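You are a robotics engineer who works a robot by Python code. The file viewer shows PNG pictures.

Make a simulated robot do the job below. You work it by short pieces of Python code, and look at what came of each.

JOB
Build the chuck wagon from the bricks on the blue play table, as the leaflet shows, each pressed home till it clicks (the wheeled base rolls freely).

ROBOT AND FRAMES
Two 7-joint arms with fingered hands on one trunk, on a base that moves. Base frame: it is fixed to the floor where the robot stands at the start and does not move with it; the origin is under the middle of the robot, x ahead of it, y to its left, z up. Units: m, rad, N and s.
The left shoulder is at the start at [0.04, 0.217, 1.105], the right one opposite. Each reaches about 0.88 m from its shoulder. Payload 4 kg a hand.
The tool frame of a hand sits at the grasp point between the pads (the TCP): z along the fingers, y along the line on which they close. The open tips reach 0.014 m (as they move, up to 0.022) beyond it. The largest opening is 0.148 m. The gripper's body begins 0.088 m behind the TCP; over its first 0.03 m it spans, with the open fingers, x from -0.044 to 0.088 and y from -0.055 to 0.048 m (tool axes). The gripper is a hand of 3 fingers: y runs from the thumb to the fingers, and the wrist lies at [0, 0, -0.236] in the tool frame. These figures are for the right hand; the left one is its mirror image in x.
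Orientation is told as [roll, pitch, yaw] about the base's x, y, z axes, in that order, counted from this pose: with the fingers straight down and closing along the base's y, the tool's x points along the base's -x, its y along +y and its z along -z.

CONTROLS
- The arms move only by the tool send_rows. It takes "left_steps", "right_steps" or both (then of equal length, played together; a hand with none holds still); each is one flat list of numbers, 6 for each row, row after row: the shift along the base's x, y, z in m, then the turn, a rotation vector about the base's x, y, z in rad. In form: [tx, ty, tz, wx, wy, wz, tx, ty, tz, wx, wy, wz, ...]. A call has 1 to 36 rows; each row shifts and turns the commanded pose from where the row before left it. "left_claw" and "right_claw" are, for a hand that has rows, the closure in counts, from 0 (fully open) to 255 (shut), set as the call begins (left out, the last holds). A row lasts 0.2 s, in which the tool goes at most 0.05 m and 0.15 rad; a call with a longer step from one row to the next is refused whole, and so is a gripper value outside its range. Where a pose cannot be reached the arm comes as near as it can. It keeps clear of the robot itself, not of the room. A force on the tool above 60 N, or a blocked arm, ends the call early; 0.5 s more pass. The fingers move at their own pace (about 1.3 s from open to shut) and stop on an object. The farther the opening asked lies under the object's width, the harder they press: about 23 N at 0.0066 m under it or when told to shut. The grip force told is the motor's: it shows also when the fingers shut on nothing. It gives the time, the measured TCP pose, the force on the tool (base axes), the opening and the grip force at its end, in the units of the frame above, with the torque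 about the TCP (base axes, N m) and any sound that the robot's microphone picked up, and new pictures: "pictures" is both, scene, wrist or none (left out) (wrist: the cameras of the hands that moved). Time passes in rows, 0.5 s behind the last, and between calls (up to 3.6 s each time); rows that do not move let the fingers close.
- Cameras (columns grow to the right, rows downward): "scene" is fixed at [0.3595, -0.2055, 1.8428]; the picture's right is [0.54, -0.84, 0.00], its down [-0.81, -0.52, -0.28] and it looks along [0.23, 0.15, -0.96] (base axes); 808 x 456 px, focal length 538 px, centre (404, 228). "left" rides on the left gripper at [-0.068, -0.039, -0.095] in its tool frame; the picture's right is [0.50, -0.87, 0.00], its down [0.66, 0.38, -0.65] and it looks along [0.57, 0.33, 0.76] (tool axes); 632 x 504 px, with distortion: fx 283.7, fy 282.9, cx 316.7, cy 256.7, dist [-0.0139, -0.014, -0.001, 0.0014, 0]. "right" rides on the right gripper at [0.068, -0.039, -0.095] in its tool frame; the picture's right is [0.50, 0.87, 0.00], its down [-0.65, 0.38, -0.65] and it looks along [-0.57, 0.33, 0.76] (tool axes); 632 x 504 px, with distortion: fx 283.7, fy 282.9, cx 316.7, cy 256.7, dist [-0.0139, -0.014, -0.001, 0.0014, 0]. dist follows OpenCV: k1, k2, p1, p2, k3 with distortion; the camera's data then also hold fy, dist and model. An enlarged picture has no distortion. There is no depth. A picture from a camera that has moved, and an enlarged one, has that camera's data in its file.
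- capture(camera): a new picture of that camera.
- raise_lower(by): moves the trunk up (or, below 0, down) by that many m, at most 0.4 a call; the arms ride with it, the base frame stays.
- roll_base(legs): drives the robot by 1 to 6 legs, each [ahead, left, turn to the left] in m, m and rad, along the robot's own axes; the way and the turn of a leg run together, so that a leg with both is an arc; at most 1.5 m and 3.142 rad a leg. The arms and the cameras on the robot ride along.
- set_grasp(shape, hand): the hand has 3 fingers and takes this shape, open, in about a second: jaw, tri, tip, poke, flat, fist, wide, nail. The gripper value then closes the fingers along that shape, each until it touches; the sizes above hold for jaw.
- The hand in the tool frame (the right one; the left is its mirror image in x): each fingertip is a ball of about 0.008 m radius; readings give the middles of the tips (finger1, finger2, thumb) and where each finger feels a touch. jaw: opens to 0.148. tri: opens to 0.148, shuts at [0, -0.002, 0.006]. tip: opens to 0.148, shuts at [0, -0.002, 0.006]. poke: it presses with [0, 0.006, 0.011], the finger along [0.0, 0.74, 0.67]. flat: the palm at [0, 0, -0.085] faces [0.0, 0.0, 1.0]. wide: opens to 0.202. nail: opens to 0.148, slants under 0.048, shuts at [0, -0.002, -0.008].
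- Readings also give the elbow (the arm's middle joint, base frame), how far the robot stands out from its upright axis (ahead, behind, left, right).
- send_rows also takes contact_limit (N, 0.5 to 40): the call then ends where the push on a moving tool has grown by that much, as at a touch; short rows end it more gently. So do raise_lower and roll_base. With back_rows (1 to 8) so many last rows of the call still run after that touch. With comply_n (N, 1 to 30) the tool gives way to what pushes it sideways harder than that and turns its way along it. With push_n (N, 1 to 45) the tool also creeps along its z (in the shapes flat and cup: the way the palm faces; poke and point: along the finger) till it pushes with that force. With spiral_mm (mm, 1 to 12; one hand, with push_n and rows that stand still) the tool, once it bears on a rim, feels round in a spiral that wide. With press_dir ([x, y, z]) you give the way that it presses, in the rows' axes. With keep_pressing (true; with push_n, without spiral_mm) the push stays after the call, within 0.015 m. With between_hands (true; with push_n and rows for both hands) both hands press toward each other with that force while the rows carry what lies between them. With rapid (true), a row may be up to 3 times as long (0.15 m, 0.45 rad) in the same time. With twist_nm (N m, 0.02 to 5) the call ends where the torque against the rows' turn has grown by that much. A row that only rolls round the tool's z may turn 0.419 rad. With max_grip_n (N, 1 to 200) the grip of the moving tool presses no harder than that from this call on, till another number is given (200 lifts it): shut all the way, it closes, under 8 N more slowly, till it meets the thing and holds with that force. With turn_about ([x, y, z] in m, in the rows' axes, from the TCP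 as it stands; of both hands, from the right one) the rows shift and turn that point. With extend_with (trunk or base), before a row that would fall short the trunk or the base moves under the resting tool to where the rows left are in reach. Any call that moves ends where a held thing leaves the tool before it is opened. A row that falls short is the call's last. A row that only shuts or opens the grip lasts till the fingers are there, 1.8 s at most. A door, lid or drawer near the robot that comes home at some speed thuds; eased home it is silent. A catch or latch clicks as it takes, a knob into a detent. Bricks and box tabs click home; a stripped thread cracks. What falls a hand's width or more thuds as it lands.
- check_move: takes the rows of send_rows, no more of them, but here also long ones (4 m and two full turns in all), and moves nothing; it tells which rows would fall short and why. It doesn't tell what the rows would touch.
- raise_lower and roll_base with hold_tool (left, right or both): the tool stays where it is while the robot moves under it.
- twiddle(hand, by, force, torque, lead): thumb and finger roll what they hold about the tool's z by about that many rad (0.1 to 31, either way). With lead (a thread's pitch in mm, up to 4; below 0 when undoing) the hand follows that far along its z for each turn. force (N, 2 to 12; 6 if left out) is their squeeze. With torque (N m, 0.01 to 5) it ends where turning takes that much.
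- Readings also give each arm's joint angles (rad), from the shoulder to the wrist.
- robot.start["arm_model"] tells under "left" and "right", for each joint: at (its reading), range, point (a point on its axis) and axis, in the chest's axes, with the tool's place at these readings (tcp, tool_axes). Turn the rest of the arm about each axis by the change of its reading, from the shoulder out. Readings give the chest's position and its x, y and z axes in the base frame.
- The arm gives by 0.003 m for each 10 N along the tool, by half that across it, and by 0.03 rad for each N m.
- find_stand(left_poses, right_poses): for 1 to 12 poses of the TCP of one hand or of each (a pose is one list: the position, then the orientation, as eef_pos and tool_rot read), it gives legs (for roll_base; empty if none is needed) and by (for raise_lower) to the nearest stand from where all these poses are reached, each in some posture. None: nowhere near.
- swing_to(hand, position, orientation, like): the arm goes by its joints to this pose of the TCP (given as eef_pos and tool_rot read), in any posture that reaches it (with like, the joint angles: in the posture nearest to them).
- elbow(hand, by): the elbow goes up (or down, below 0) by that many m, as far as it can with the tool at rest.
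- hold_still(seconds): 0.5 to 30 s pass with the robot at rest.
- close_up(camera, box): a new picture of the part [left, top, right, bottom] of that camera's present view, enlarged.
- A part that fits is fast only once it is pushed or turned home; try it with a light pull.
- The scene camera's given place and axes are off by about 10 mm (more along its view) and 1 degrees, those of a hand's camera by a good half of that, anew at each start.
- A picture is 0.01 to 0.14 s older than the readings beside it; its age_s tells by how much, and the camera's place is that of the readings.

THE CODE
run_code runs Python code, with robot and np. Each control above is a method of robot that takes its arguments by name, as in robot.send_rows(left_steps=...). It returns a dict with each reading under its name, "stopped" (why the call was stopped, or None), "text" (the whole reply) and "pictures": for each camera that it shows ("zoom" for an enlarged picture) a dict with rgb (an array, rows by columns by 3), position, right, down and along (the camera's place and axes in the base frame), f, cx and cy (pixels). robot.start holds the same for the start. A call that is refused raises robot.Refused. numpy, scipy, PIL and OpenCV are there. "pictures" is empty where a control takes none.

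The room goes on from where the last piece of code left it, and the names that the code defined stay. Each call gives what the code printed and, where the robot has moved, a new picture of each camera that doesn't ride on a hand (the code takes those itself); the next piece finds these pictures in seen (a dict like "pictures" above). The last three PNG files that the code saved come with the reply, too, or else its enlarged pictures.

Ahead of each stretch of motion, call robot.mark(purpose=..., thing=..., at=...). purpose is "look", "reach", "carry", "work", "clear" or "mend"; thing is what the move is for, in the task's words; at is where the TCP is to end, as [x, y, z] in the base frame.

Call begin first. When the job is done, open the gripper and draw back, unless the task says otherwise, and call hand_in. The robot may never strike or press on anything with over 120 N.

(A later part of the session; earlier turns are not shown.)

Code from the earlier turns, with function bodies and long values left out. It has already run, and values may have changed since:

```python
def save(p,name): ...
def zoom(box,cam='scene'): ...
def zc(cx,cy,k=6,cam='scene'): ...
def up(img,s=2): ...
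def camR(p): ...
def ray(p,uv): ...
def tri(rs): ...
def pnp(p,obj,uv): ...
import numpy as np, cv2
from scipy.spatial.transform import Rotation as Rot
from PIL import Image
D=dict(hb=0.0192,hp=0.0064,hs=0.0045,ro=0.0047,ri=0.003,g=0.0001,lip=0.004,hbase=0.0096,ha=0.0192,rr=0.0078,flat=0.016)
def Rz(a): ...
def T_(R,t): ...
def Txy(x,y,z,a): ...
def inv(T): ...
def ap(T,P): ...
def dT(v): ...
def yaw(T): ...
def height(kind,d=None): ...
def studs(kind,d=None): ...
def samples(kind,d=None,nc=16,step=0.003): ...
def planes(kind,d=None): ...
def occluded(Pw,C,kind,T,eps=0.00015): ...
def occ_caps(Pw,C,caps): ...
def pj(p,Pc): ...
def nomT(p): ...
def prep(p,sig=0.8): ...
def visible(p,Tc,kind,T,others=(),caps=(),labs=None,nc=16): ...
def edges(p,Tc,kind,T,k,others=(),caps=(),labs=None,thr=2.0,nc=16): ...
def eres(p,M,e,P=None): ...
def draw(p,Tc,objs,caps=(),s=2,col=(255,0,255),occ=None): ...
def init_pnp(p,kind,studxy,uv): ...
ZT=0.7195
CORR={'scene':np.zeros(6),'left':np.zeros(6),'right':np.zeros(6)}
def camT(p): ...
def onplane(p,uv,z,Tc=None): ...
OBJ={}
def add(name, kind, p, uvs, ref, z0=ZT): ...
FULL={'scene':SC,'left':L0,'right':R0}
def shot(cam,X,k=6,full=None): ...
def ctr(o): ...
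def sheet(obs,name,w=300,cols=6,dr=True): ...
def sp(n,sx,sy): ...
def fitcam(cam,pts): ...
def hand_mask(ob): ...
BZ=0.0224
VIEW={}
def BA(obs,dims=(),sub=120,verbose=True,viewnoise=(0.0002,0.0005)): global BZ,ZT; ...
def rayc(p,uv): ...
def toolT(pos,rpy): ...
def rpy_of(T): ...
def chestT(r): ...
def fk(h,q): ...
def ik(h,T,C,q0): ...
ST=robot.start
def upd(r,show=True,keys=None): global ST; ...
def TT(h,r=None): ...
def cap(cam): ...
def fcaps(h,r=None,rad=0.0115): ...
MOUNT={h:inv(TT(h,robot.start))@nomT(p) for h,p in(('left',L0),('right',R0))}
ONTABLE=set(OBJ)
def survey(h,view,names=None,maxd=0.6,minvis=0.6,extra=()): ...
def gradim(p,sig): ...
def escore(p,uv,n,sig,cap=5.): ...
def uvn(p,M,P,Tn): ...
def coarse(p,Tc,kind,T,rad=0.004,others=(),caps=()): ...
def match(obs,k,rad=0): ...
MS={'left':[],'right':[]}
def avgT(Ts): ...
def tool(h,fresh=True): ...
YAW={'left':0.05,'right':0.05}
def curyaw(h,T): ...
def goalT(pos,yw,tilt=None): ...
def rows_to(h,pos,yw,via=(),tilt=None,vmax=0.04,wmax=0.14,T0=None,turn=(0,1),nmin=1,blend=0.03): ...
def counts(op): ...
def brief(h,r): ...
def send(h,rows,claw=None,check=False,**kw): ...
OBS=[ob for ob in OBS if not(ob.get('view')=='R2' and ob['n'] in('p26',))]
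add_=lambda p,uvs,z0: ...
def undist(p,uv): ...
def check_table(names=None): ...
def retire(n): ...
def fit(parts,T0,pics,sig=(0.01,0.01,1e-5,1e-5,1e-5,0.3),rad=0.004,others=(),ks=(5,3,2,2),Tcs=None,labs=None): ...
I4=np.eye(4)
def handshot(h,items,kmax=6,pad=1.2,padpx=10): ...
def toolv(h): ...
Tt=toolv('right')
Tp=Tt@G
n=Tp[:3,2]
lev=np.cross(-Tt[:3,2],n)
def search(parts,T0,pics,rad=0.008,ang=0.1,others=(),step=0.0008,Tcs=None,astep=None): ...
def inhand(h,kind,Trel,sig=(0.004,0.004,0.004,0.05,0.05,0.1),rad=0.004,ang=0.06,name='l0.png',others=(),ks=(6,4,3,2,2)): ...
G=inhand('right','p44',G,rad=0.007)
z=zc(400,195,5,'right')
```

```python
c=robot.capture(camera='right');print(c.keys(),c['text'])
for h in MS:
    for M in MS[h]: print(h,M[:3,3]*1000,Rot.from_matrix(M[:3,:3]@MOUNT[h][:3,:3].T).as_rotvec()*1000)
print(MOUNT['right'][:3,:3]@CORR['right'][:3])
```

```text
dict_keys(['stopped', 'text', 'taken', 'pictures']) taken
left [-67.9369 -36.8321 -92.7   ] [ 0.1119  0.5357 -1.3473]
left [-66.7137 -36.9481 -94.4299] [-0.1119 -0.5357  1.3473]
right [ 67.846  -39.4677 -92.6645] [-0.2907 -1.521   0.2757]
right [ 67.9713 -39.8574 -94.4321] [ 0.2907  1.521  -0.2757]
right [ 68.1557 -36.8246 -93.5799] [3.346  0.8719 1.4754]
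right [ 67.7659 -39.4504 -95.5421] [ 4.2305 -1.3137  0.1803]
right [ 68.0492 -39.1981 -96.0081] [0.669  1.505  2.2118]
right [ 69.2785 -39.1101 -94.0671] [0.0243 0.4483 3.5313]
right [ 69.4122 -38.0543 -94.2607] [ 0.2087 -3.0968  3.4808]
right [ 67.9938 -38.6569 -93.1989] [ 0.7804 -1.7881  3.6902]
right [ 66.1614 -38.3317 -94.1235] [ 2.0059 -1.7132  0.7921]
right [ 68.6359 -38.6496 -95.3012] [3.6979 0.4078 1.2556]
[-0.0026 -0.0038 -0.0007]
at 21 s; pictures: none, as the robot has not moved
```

```python
s_,c_=0.6545,0.7561
for h,sx in(('right',1),('left',-1)):
    al=np.array([-0.866*s_*sx,0.5*s_,c_]);rt=np.array([0.5,0.866*sx,0]);al/=np.linalg.norm(al);rt/=np.linalg.norm(rt)
    M=T_(np.array([rt,np.cross(al,rt),al]).T,[0.068*sx,-0.039,-0.0946]);print(Rot.from_matrix(avgT(MS[h])[:3,:3]@M[:3,:3].T).as_rotvec()*1000);MOUNT[h]=M
_nomT=nomT
def nomT(p): return p['Tn'] if 'Tn' in p else _nomT(p)
TOOL={}
def cap(cam):
    p=robot.capture(camera=cam)['pictures'][cam];p['cam']=cam;FULL[cam]=p
    if cam!='scene':
        TOOL[cam]=avgT([_nomT(p)@inv(MOUNT[cam]),TT(cam)]);p['Tn']=TOOL[cam]@MOUNT[cam]
    return p
def tool(h,fresh=True):
    if fresh: cap(h)
    return TOOL[h]
_zoom=zoom
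def zoom(box,cam='scene'):
    z=_zoom(box,cam);z['cam']=cam
    if cam!='scene':
        if np.abs(_nomT(z)-_nomT(FULL[cam])).max()>0.006: print('WARNING: stale full picture')
        z['Tn']=FULL[cam]['Tn']
    return z
def fcaps(h,r=None,rad=0.0105):
    r=r or ST;T=TOOL[h];out=[]
    for tip in np.array(r[h+'_fingertips']):
        u=np.r_[tip[:2]/np.linalg.norm(tip[:2]),0];b=u*0.036+[0,0,-0.088];rr=np.linalg.norm(tip[:2])
        k=u*(0.034+0.45*rr)+[0,0,-0.036]
        for t in np.linspace(0,1,8):
            out.append((ap(T,tip+(k-tip)*t),rad+0.004*t));out.append((ap(T,k+(b-k)*t),rad+0.005))
    return out
PRI={'right':(MOUNT['right'][:3,:3].T@np.array([-0.0055,-0.0048,0.0021]),0.0005)}
import inspect
def BA(obs,dims=(),sub=120,verbose=True,viewnoise=(0.0007,0.0015)):
    global ZT,BZ
    obs=[ob for ob in obs if ob['e'] is not None and len(ob['e']['idx'])>10]
    names=sorted({ob['n'] for ob in obs});views=sorted({ob['view'] for ob in obs if 'view' in ob})
    cams=['scene','left','right']
    x0=np.r_[np.concatenate([CORR[c] for c in cams]),ZT,BZ,[D[d] for d in dims]]
    io=len(x0);x0=np.r_[x0,np.ravel([[OBJ[n]['T'][0,3],OBJ[n]['T'][1,3],yaw(OBJ[n]['T'])] for n in names])]
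    iv=len(x0);x0=np.r_[x0,np.ravel([VIEW.get(v,np.zeros(6)) for v in views])]
    rng=np.random.default_rng(0);pre=[]
    for ob in obs:
        e=ob['e'];kind=e['kind'];s=np.sort(rng.permutation(len(e['idx']))[:sub])
        P0=samples(kind)[0][e['idx'][s]];G=[]
        for d in dims:
            d2=dict(D);d2[d]+=1e-4;G.append((samples(kind,d2)[0][e['idx'][s]]-P0)/1e-4)
        pre.append((nomT(ob['p']),P0,np.array(G).reshape(len(dims),len(s),3),{k:e[k][s] for k in('uv','n','w')}))
    def one(x,ob,pr):
        Tn,P0,G,e=pr;ci=cams.index(ob['p']['cam']);v=x[6*ci:6*ci+6].copy()
        if 'view' in ob: j=iv+6*views.index(ob['view']);v+=x[j:j+6]
        j=io+3*names.index(ob['n']);T=Txy(x[j],x[j+1],x[18]+(x[19] if OBJ[ob['n']]['kind']=='base' else 0),x[j+2])
        P=P0+np.tensordot(x[20:io]-x0[20:io],G,1) if dims else P0
        return eres(ob['p'],inv(Tn@dT(v))@T,e,P)
    sig=np.r_[[0.008,0.008,0.015],[0.012]*3,([0.004]*3+[0.007]*3)*2];mu=np.zeros(len(x0))
    for c,(m,s) in PRI.items(): i=6*cams.index(c);mu[i:i+3]=m;sig[i:i+3]=s
    x=x0.copy()
    for it in range(5):
        H=np.zeros((len(x),len(x)));g=np.zeros(len(x))
        for ob,pr in zip(obs,pre):
            ci=cams.index(ob['p']['cam']);j=io+3*names.index(ob['n'])
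            cols=list(range(6*ci,6*ci+6))+list(range(18,io))+[j,j+1,j+2]
            if 'view' in ob: j=iv+6*views.index(ob['view']);cols+=list(range(j,j+6))
            r=one(x,ob,pr);J=np.zeros((len(r),len(cols)))
            for a,c in enumerate(cols):
                y=x.copy();y[c]+=1e-6;J[:,a]=(one(y,ob,pr)-r)/1e-6
            s0=ob.get('sig',0.6);w=pr[3]['w']**2/(1+(r/s0)**2)/(2*s0)**2
            H[np.ix_(cols,cols)]+=J.T@(J*w[:,None]);g[cols]+=J.T@(w*r);ob['med']=np.median(np.abs(r))
        pw=np.zeros(len(x));pw[:18]=1/sig**2;pw[iv:]=np.tile(np.r_[[1/viewnoise[0]**2]*3,[1/viewnoise[1]**2]*3],len(views))
        H+=np.diag(pw+1e-3);g+=pw*(x-mu)
        x=x-np.linalg.solve(H,g)
    sd=np.sqrt(np.diag(np.linalg.inv(H)))
    for i,c in enumerate(cams): CORR[c]=x[6*i:6*i+6]
    ZT,BZ=x[18:20]
    for i,d in enumerate(dims): D[d]=x[20+i]
    for i,n in enumerate(names):
        j=io+3*i;OBJ[n]['T']=Txy(x[j],x[j+1],ZT+(BZ if OBJ[n]['kind']=='base' else 0),x[j+2])
    for i,v in enumerate(views): VIEW[v]=x[iv+6*i:iv+6*i+6]
    for ob in obs:
        if 'view' in ob: ob['p']['dv']=VIEW[ob['view']]
    if verbose:
        for i,c in enumerate(cams): print(c,CORR[c]*1000,'sd',sd[6*i:6*i+6]*1000, 'tool-frame',MOUNT[c][:3,:3]@CORR[c][:3]*1000 if c!='scene' else '')
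        print('ZT',round(ZT,5),round(sd[18],5),'BZ',round(BZ,5),{d:round(float(D[d])*1000,2) for d in dims},'worst',sorted([(round(float(ob['med']),2),ob.get('view','s')+ob['n']) for ob in obs])[-4:])
BA(OBS)
for v in VIEW: print(v,VIEW[v]*1000)
cap('right');G[:3,3]+=[-0.0029,-0.001,0.0029]
G=inhand('right','p44',G,rad=0.002,name=None)
robot.mark(purpose='mend',thing='first tan 4x4 plate: set it down and grip across its middle',at=[0.54,-0.625,0.735])
r=send('right',[[0,0,-0.002,0,0,0],[0,0,-0.0015,0,0,0],[0,0,0,0,0,0]],claw=counts(0.088))
Tt=toolv('right');G=inv(Tt)@Txy(*(Tt@G)[:2,3],ZT,yaw(Tt@G))
G=inhand('right','p44',G,rad=0.006)
```

```text
[ 0.568  -0.866  -0.5417]
[ 0.6486 -1.0641 -0.5326]
scene [ 3.1004 -3.9087  3.1002  6.5289 -6.9371 -5.0087] sd [0.8028 0.9235 0.6885 0.5412 0.7371 1.8058] tool-frame 
left [ 3.5218 -2.283   2.8316  9.0223 -8.9339  0.4927] sd [0.8062 1.0727 1.0116 1.2078 1.7405 1.7302] tool-frame [ 1.871  -2.9865  3.6351]
right [-6.555   0.1378  2.8237 -0.4848 -9.0649 -4.9753] sd [0.4645 0.4724 0.4788 0.8829 1.4984 1.6474] tool-frame [-4.9683 -4.7006  2.0448]
ZT 0.71878 0.00064 BZ 0.02179 {} worst [(0.51, 'R2base'), (0.51, 'R2s6'), (0.53, 'R1round'), (0.59, 'R0red')]
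L0 [ 0.167   0.3296  0.1199 -0.4192  0.0199  0.541 ]
R0 [ 0.4179  0.3614 -0.1284  1.2477 -0.4561 -0.8179]
L1 [-0.0591 -0.3995 -0.0332  0.8335 -0.4302 -0.5184]
R1 [ 0.9216  0.0935  0.0972 -0.3807 -1.0575 -0.0637]
R2 [-0.6497 -0.9927 -0.5776 -0.8892  1.0974  0.6531]
in hand: pos mm [ 0.2004  4.5017 20.5715] tilt deg [-0.1091 -5.4417] yaw -90.49 {'n': 597, 'med': 0.26, 'inl': 0.91, 'sd': array([0.029 , 0.084 , 0.1023, 2.0499, 2.1678, 0.8488])}
right pos [0.5369, -0.615, 0.7385] rot [-0.006, -0.001, 0.723] F [-0.2, -0.3, -0.5] M [-0.02, -0.02, 0.01] open 0.0886 grip 0.1
  tips [[0.0447, 0.027, 0.0056], [-0.0462, 0.0272, 0.0066], [-0.0002, -0.0518, 0.006]] q [1.133, 1.527, -1.573, 2.061, -2.22, 1.412, 1.077] stopped None ["right joints allow a turn about the tool's z of: [1.92, -4.014]"]
  cam-tool [ 0.5369 -0.6151  0.739 ] [-0.007   0.0006  0.723 ]
in hand: pos mm [ 0.7937  4.0686 19.2911] tilt deg [-0.0943 -0.411 ] yaw -90.5 {'n': 874, 'med': 0.24, 'inl': 0.95, 'sd': array([0.0188, 0.0473, 0.0581, 1.3224, 1.2687, 0.6456])}
at 23 s; pictures: scene, l0.png
```

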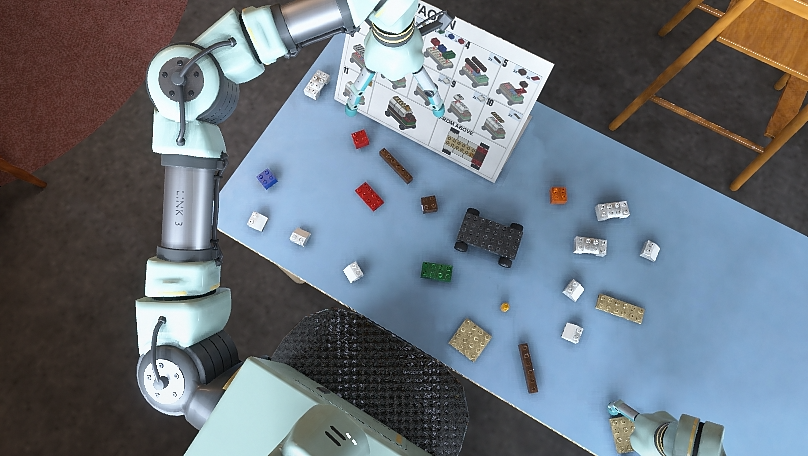

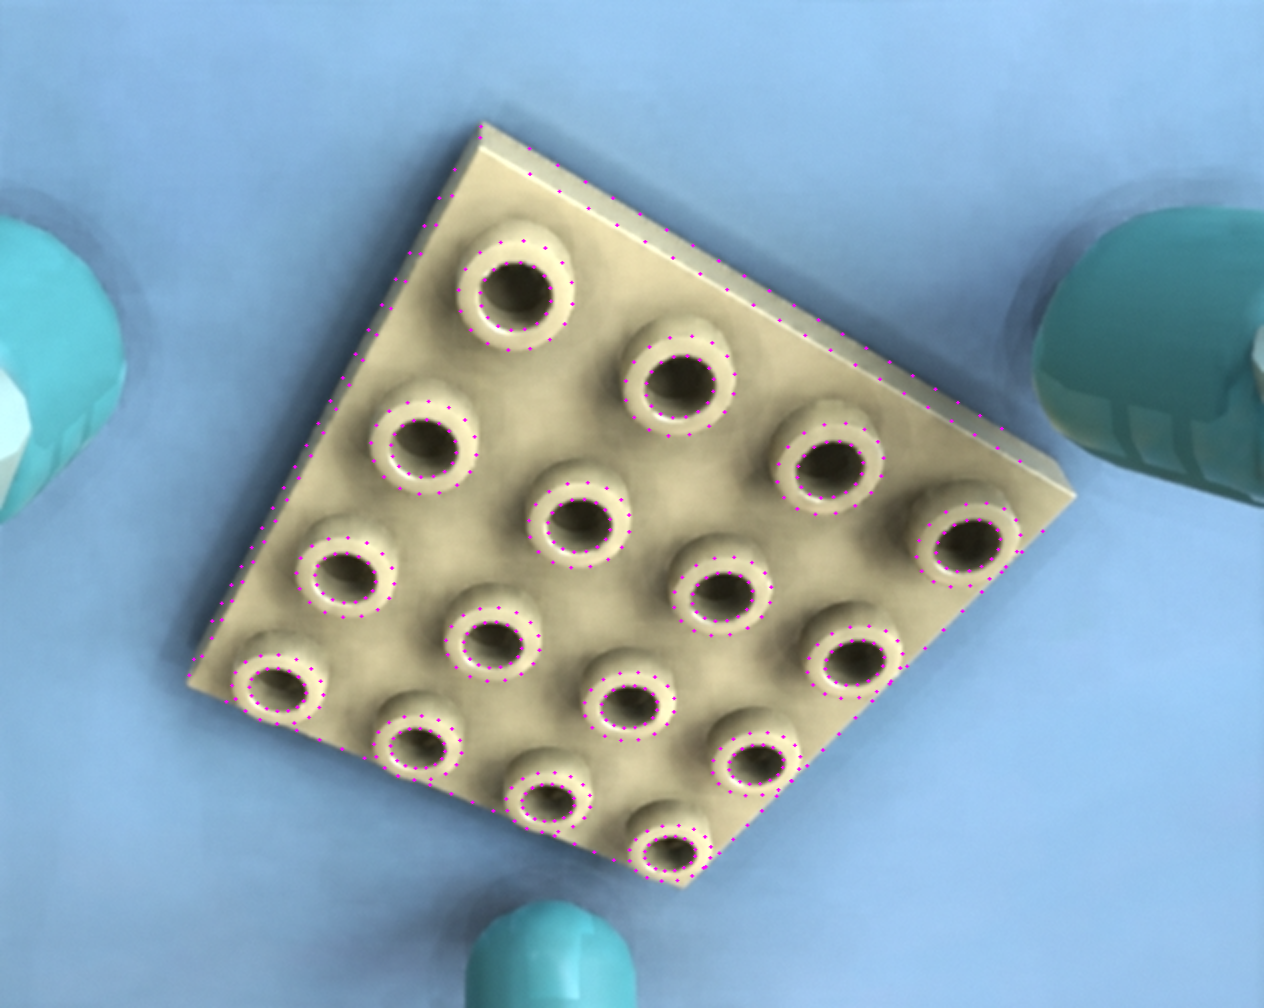

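```python
def decomp(h,T,near=None):
    y=rpy_of(T)[2];ref=YAW[h] if near is None else near;y+=2*np.pi*np.round((ref-y)/(2*np.pi))
    return T[:3,3].copy(),y,Rot.from_matrix(T[:3,:3]@goalT([0,0,0],y)[:3,:3].T).as_rotvec()
def rows_T(h,T,near=None,**kw):
    pos,y,t=decomp(h,T,near);return rows_to(h,pos,y,tilt=t,**kw)
def Gof(x,y,z,a):
    """object pose in the tool frame: origin (mm), upright, its x axis at a deg in the tool's x-y plane"""
    return T_(Rz(np.radians(a))@np.diag([1.,-1,-1]),np.array([x,y,z])/1000)
STILL=[0]*6
Tp=toolv('right')@G
rows=rows_T('right',Tp@inv(Gof(0.4,21.5,16.8,-90)),vmax=0.008);print(rows)
r=send('right',rows)
r=send('right',[STILL]*4,push_n=4)
G=inhand('right','p44',inv(toolv('right'))@Tp,name=None)
r=send('right',[STILL]*5,claw=counts(0.05),push_n=4,max_grip_n=5)
G=inhand('right','p44',G)
```

```text
[[ 0.0034 -0.004  -0.0008  0.0013  0.0018  0.0026]
 [ 0.0046 -0.0053 -0.001   0.0017  0.0024  0.0035]
 [ 0.0034 -0.004  -0.0008  0.0013  0.0018  0.0026]]
right pos [0.5477, -0.6281, 0.7362] rot [-0.003, 0.003, 0.732] F [-0.1, -0.5, -0.2] M [0.02, -0.01, 0.0] open 0.0883 grip 0.0
  tips [[0.0447, 0.027, 0.0056], [-0.0451, 0.0266, 0.0055], [-0.0002, -0.0518, 0.006]] q [1.133, 1.513, -1.566, 1.986, -2.185, 1.405, 1.004] stopped None ["right joints allow a turn about the tool's z of: [1.92, -4.014]"]
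  cam-tool [ 0.5483 -0.629   0.7363] [-0.0025  0.0021  0.7328]
right pos [0.5481, -0.6283, 0.7351] rot [0.001, -0.001, 0.734] F [0.4, 1.5, 5.4] M [0.12, 0.06, 0.0] open 0.0881 grip 0.0
  tips [[0.0447, 0.027, 0.0056], [-0.045, 0.0254, 0.0066], [-0.0002, -0.0518, 0.006]] q [1.129, 1.511, -1.566, 1.981, -2.18, 1.4, 1.002] stopped None ['right_touch: [[0.0459, 0.0278, 0.0156], [-0.0463, 0.0269, 0.0156], -]', "right joints allow a turn about the tool's z of: [1.92, -4.014]"]
  cam-tool [ 0.5477 -0.6286  0.7349] [0.0001 0.0001 0.7338]
in hand: pos mm [ 0.1159 21.7019 15.369 ] tilt deg [-0.1047 -0.0537] yaw -90.0 {'n': 838, 'med': 0.28, 'inl': 0.93, 'sd': array([0.0174, 0.0622, 0.0632, 1.2058, 1.1376, 0.6962])}
right pos [0.5478, -0.6294, 0.7357] rot [0.005, 0.001, 0.732] F [-0.1, 0.9, 2.4] M [0.08, 0.01, 0.03] open 0.0598 grip 5.3
  tips [[0.0366, 0.0194, 0.0045], [-0.0363, 0.0192, 0.0046], [0.0007, -0.0308, 0.0049]] q [1.131, 1.511, -1.564, 1.983, -2.176, 1.403, 0.998] stopped None ['right_touch: [[0.0316, 0.0188, 0.0091], [-0.0314, 0.0198, 0.009], -]', "right joints allow a turn about the tool's z of: [1.92, -4.014]"]
  cam-tool [ 0.5481 -0.6291  0.7353] [0.0043 0.0017 0.7325]
in hand: pos mm [ 0.5321 18.537  15.9445] tilt deg [-0.0665  0.1905] yaw -89.75 {'n': 759, 'med': 0.28, 'inl': 0.92, 'sd': array([0.02  , 0.0696, 0.0729, 1.308 , 1.3388, 0.7059])}
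at 32 s; pictures: scene, l0.png
```

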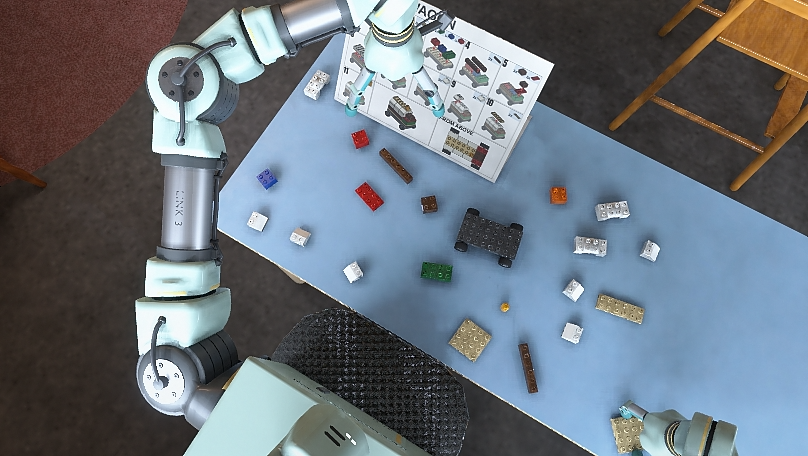

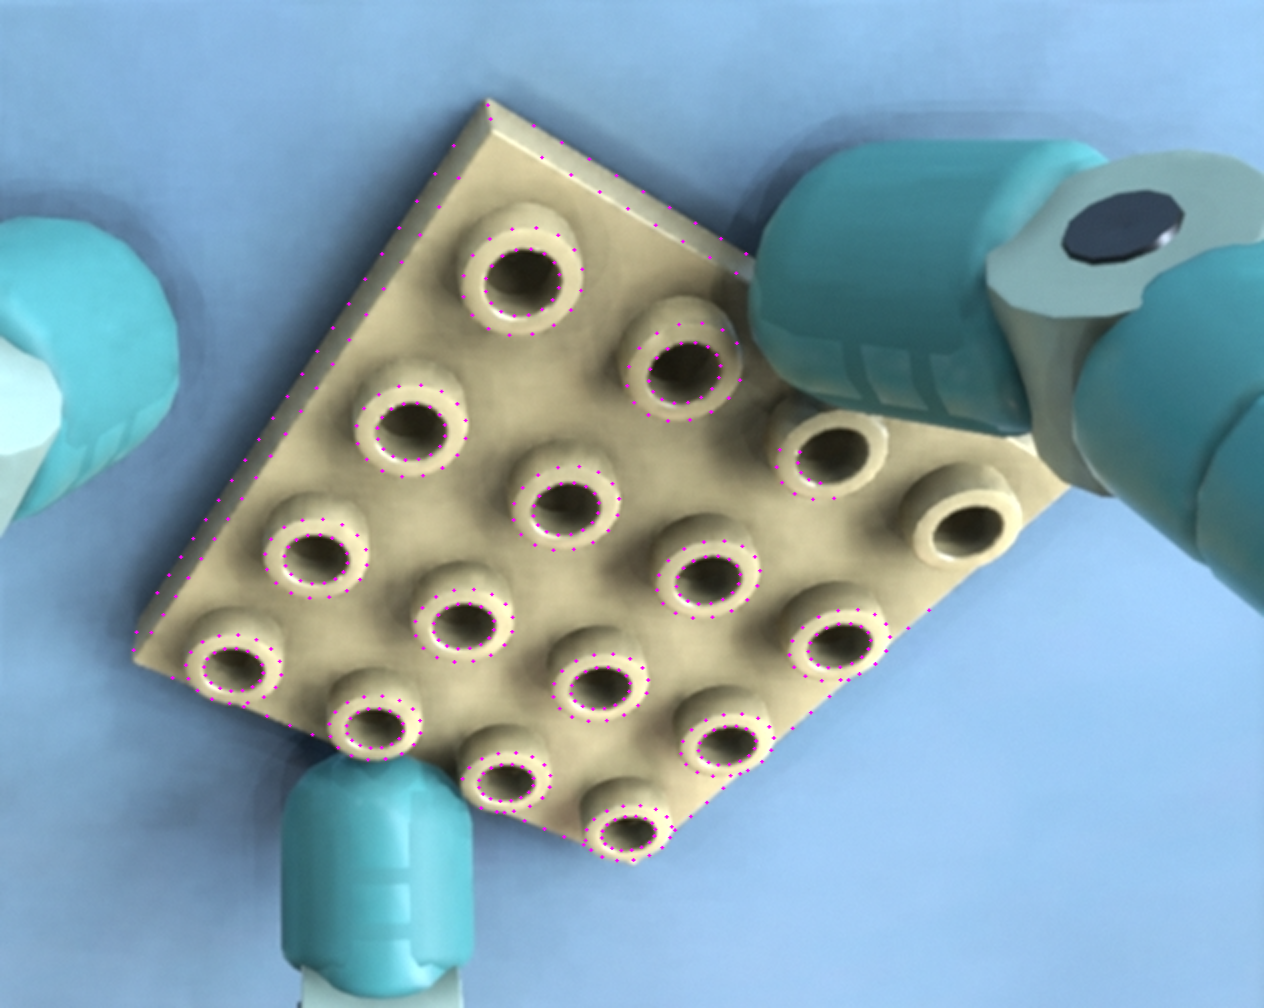

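```python
robot.mark(purpose='carry',thing='first tan 4x4 plate',at=[0.725,-0.21,0.77])
r=send('right',[[0,0,0.002,0,0,0],[0,0,0.004,0,0,0],[0,0,0.005,0,0,0]])
G1=inhand('right','p44',G)
```

```text
right pos [0.5482, -0.627, 0.7459] rot [0.003, 0.001, 0.732] F [0.5, 0.4, -0.6] M [0.0, 0.01, -0.03] open 0.0555 grip 5.0
  tips [[0.034, 0.0176, 0.005], [-0.0344, 0.0168, 0.0044], [0.0001, -0.0294, 0.0057]] q [1.145, 1.52, -1.548, 1.997, -2.18, 1.438, 0.986] stopped None ['right_touch: [[0.0329, 0.0196, 0.0134], [-0.0314, 0.0197, 0.0147], -]', "right joints allow a turn about the tool's z of: [1.92, -4.014]"]
  cam-tool [ 0.5481 -0.6277  0.7454] [0.0018 0.0012 0.7321]
in hand: pos mm [ 0.8577 17.957  19.2511] tilt deg [-0.0515 -5.3583] yaw -89.8 {'n': 731, 'med': 0.25, 'inl': 0.92, 'sd': array([0.0221, 0.0764, 0.0828, 1.6179, 1.5802, 0.7389])}
at 33 s; pictures: scene, l0.png
```

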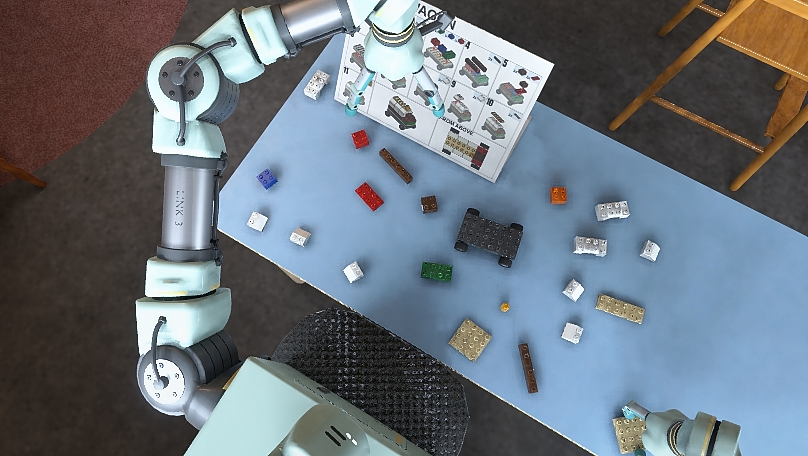

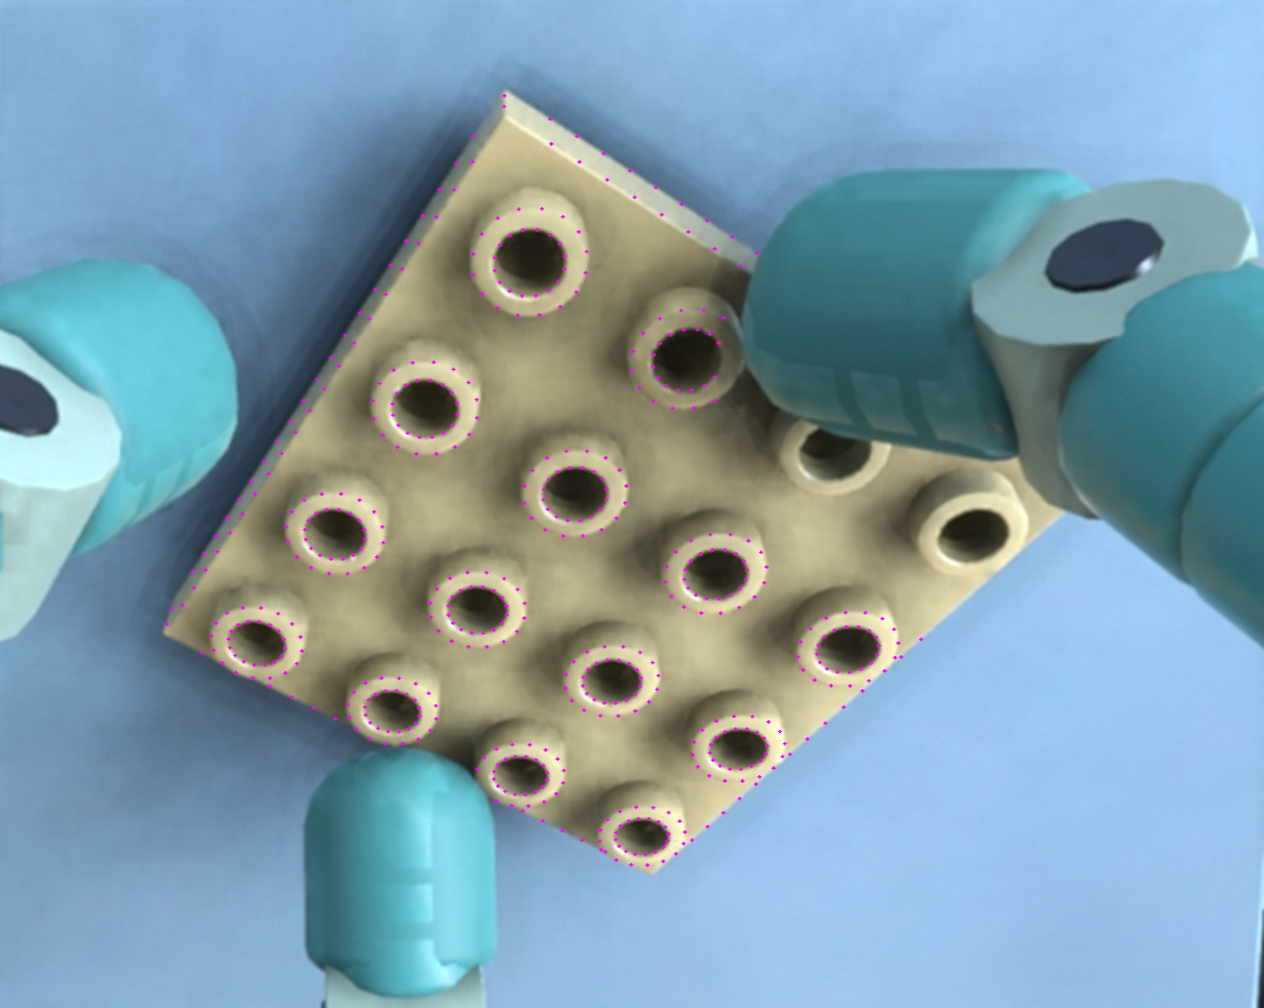

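```python
G=G1
OBJ['base']['T']
WB=OBJ['base']['T']@Txy(0,0,D['hbase'],0)   # wagon frame: top of the base, x toward the robot's right
print(WB)
Ttar=WB@Txy(0.032,0,0,0)
Tg=Ttar@Txy(0,0,D['hs']+0.012,0)@inv(G)
print(decomp('right',Tg))
T0=toolv('right');pos=Tg[:3,3]
rows=rows_T('right',Tg,via=[np.r_[T0[:2,3]+[0.005,0.01],pos[2]+0.006]],vmax=0.03,blend=0.025);print(len(rows))
send('right',rows,check=True)
```

```text
[[ 0.2232  0.9748  0.      0.7198]
 [-0.9748  0.2232  0.     -0.1823]
 [ 0.      0.      1.      0.7505]
 [ 0.      0.      0.      1.    ]]
(array([ 0.7314, -0.2289,  0.7874]), np.float64(0.22857434706585847), array([-0.091 , -0.0221, -0.    ]))
20
check: every row is in reach
right fingertips at the last pose, as now bent (base frame): [[0.695, -0.222, 0.781], [0.761, -0.207, 0.781], [0.738, -0.259, 0.785]]
at 33 s; pictures: scene
```

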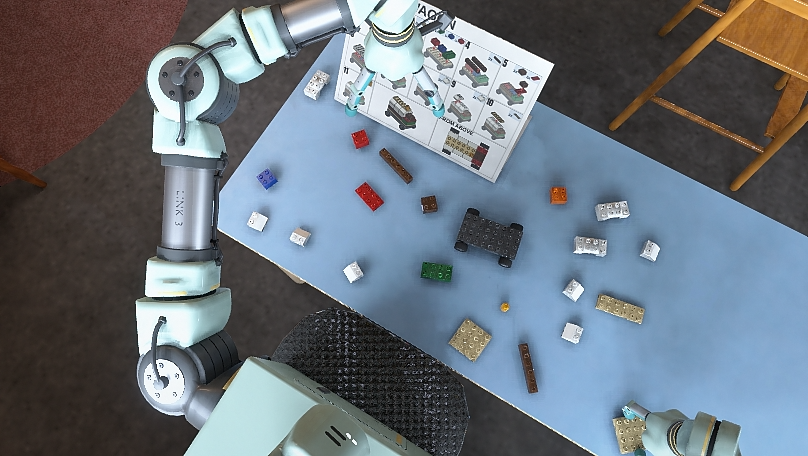

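```python
robot.mark(purpose='carry',thing='first tan 4x4 plate',at=[0.7314,-0.2289,0.771])
r=send('right',rows)
ONTABLE.discard('pA');ONTABLE.discard('base')
BUILT=[('base',Txy(0,0,-D['hbase'],0))]
def wagon(h,held=None,rad=0.004,ang=0.02,name='l1.png',use=None,sig=(0.004,0.004,0.003,0.006,0.006,0.05)):
    """pose of the wagon as this hand's camera sees it (in the frame of the present tool reading)"""
    Tt=toolv(h);oth=[(held[0],Tt@held[1])] if held else []
    use=use or BUILT
    rest=[(k,WB@T) for k,T in BUILT if not any(T is u[1] for u in use)]
    f=FULL[h];Tc=camT(f);caps=fcaps(h);U=[]
    al=[(k,WB@T) for k,T in use]
    for i,(k,T) in enumerate(al):
        idx,P,_,_=visible(f,Tc,k,T,oth+rest+al[:i]+al[i+1:],caps)
        if len(idx): U.append(pj(f,ap(inv(Tc)@T,P[idx])))
    U=np.vstack(U);sz=(U.max(0)-U.min(0))*1.1+16;c=(U.max(0)+U.min(0))/2
    p=zc(c[0],c[1],float(np.clip(min(632/sz[0],504/sz[1]),1.1,6)),h);p['caps']=caps
    T0=WB
    if rad: T0,sc=search(use,WB,[p],rad,ang,oth+rest)
    rest=[(k,T0@inv(WB)@T) for k,T in rest]
    T,info=fit(use,T0,[p],sig=sig,rad=0,others=oth+rest,ks=(6,4,3,2,2))
    d=inv(WB)@T
    print('wagon moved (own axes) mm',d[:3,3]*1000,'rot deg',np.degrees(Rot.from_matrix(d[:3,:3]).as_rotvec()),{k:info[k] for k in('n','med','inl','sd')})
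    if name: Image.fromarray(draw(p,camT(p),[(k,T@Tr) for k,Tr in use]+oth,caps,occ=rest)).save(name)
    return T
def off(Tw,Trel,To,lab='offset'):
    d=inv(Tw@Trel)@To;v=np.r_[d[:3,3]*1000,np.degrees(Rot.from_matrix(d[:3,:3]).as_rotvec())];print(lab,'mm',v[:3].round(2),'deg',v[3:].round(2));return v
G=inhand('right','p44',G)
Wh=wagon('right',('p44',G))
off(Wh,Txy(0.032,0,0,0),toolv('right')@G)
```

```text
right pos [0.7314, -0.2314, 0.7876] rot [-0.099, -0.001, 0.229] F [-0.4, 0.7, -0.5] M [0.02, 0.01, 0.0] open 0.0548 grip 5.1
  tips [[0.034, 0.0176, 0.005], [-0.0344, 0.0168, 0.0044], [0.0001, -0.0294, 0.0057]] q [1.339, 0.354, -1.473, 1.534, -2.529, 2.035, 1.878] stopped None ['right_touch: [[0.032, 0.0195, 0.0138], [-0.0323, 0.0193, 0.0145], -]', "right joints allow a turn about the tool's z of: [1.396, -5.061]"]
  cam-tool [ 0.7311 -0.2315  0.7869] [-0.099  -0.0009  0.2296]
in hand: pos mm [ 0.698  18.1393 19.5655] tilt deg [-0.0642 -9.4263] yaw -89.83 {'n': 739, 'med': 0.27, 'inl': 0.92, 'sd': array([0.0524, 0.0555, 0.0889, 1.635 , 1.8415, 0.7307])}
wagon moved (own axes) mm [0.4594 0.6207 0.2201] rot deg [ 0.0163 -0.0205 -0.0356] {'n': 228, 'med': 0.4, 'inl': 0.82, 'sd': array([0.0786, 0.1219, 0.2474, 4.187 , 4.3458, 1.1303])}
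offset mm [ 1.93 -1.28 14.93] deg [-0.04  3.82  0.12]
at 38 s; pictures: scene, l0.png, l1.png
```

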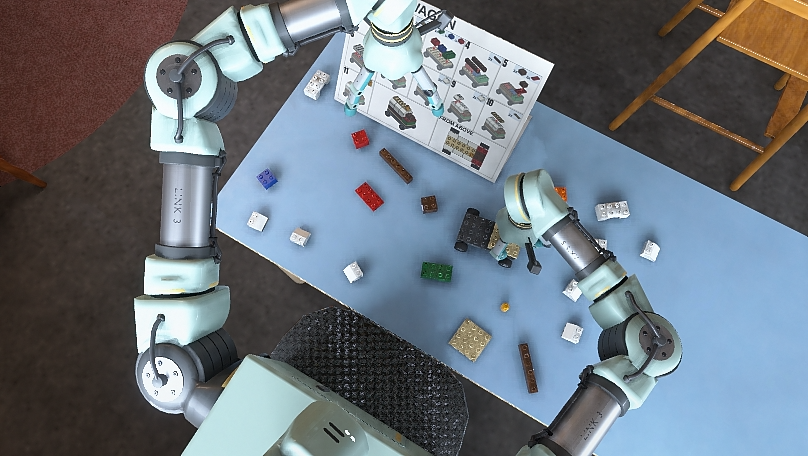

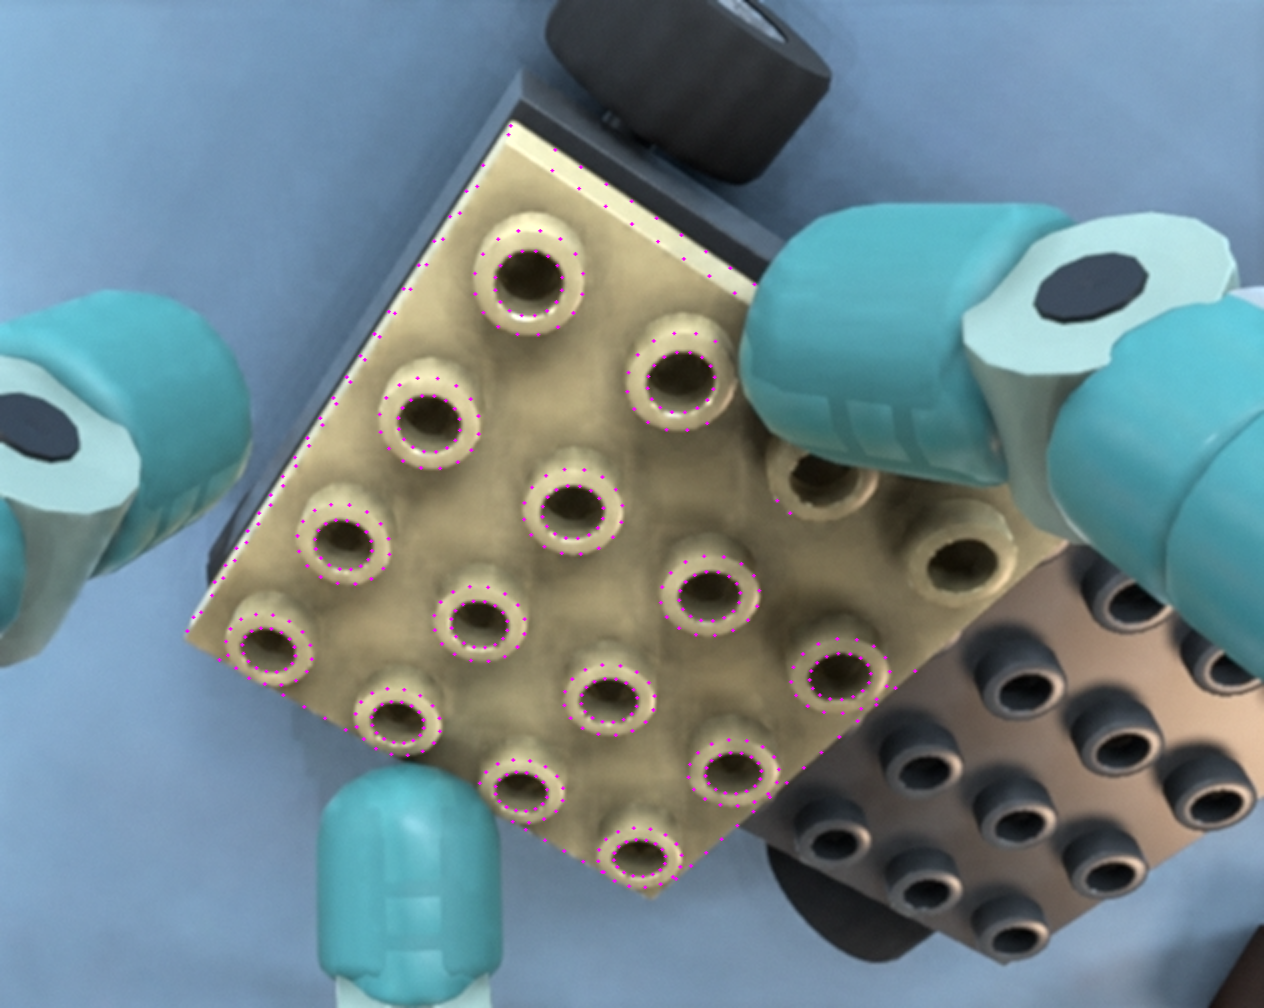

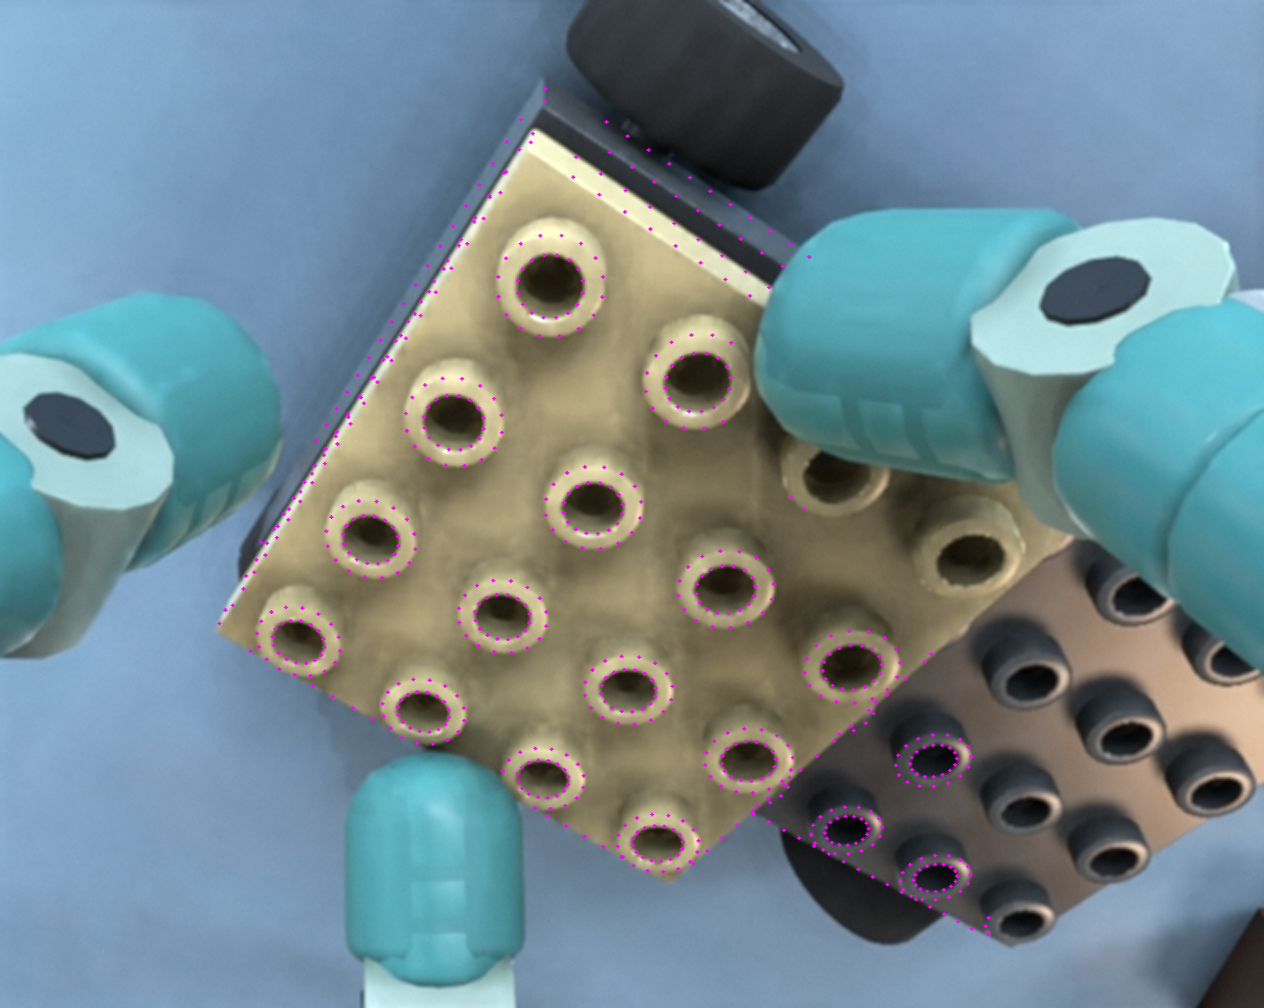

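```python
def fcaps(h,r=None,rad=0.0095):
    r=r or ST;T=TOOL[h];out=[]
    for tip in np.array(r[h+'_fingertips']):
        u=np.r_[tip[:2]/np.linalg.norm(tip[:2]),0];b=u*0.036+[0,0,-0.088];rr=np.linalg.norm(tip[:2])
        k=u*(0.0425+0.32*rr)+[0,0,-0.034]
        for t in np.linspace(0,1,9):
            out.append((ap(T,tip+(k-tip)*t),rad+0.002*t));out.append((ap(T,k+(b-k)*t),rad+0.003))
    return out
def showmask(h,name):
    f=FULL[h];im=up(f['rgb']).copy();Ci=inv(camT(f))
    for c,r in fcaps(h):
        pc=ap(Ci,c)
        if pc[2]<0.012: continue
        d=pc/np.linalg.norm(pc);a=np.cross(d,[0,1,0]);a/=np.linalg.norm(a);b=np.cross(d,a);t=np.linspace(0,2*np.pi,30)
        q=pc+r*(np.outer(np.cos(t),a)+np.outer(np.sin(t),b))
        if q[:,2].min()<0.003: continue
        g={k:v for k,v in f.items() if k!='dist'}
        cv2.polylines(im,[(pj(g,q)*2).astype(np.int32)],True,(255,0,0),1)
    Image.fromarray(im).save(name)
showmask('right','l2.png')
Wh=wagon('right',('p44',G),name=None)
Trel=Txy(0.032,0,0,0)
v=off(Wh,Trel,toolv('right')@G)
d=Wh[:3,:3]@np.array([-(v[0]+0.3),-v[1],8.0-v[2]])/1000
r=send('right',[np.r_[d*0.5,0,0,-np.radians(v[5])/2]]*2)
G=inhand('right','p44',G,name=None,rad=0.002)
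Wh=wagon('right',('p44',G),rad=0.002)
v=off(Wh,Trel,toolv('right')@G)
```

```text
wagon moved (own axes) mm [0.5035 0.5593 0.3271] rot deg [-0.0116 -0.0404 -0.016 ] {'n': 391, 'med': 0.45, 'inl': 0.81, 'sd': array([0.0633, 0.1124, 0.1959, 2.9294, 3.3559, 1.0297])}
offset mm [ 1.89 -1.24 14.81] deg [-0.01  3.84  0.11]
right pos [0.7328, -0.2289, 0.7805] rot [-0.1, -0.002, 0.229] F [0.3, 0.1, 0.2] M [-0.02, -0.02, -0.02] open 0.0548 grip 5.3
  tips [[0.034, 0.0176, 0.005], [-0.0344, 0.0168, 0.0044], [0.0001, -0.0294, 0.0057]] q [1.33, 0.346, -1.475, 1.518, -2.534, 2.025, 1.878] stopped None ['right_touch: [[0.032, 0.0195, 0.0143], [-0.0323, 0.0207, 0.0141], -]', "right joints allow a turn about the tool's z of: [1.222, -5.061]"]
  cam-tool [ 0.7328 -0.2285  0.7809] [-0.0992 -0.0019  0.2288]
in hand: pos mm [ 0.7407 18.1335 19.5216] tilt deg [-0.1358 -9.4807] yaw -89.84 {'n': 769, 'med': 0.28, 'inl': 0.91, 'sd': array([0.0539, 0.0582, 0.0923, 1.6866, 1.8153, 0.7818])}
wagon moved (own axes) mm [0.1901 0.9016 0.5765] rot deg [-0.0832 -0.1013 -0.0343] {'n': 415, 'med': 0.37, 'inl': 0.9, 'sd': array([0.0545, 0.0753, 0.1353, 2.3435, 2.9693, 1.0313])}
offset mm [-0.32  0.71  8.61] deg [0.05 3.94 0.1 ]
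at 39 s; pictures: scene, l2.png, l1.png
```

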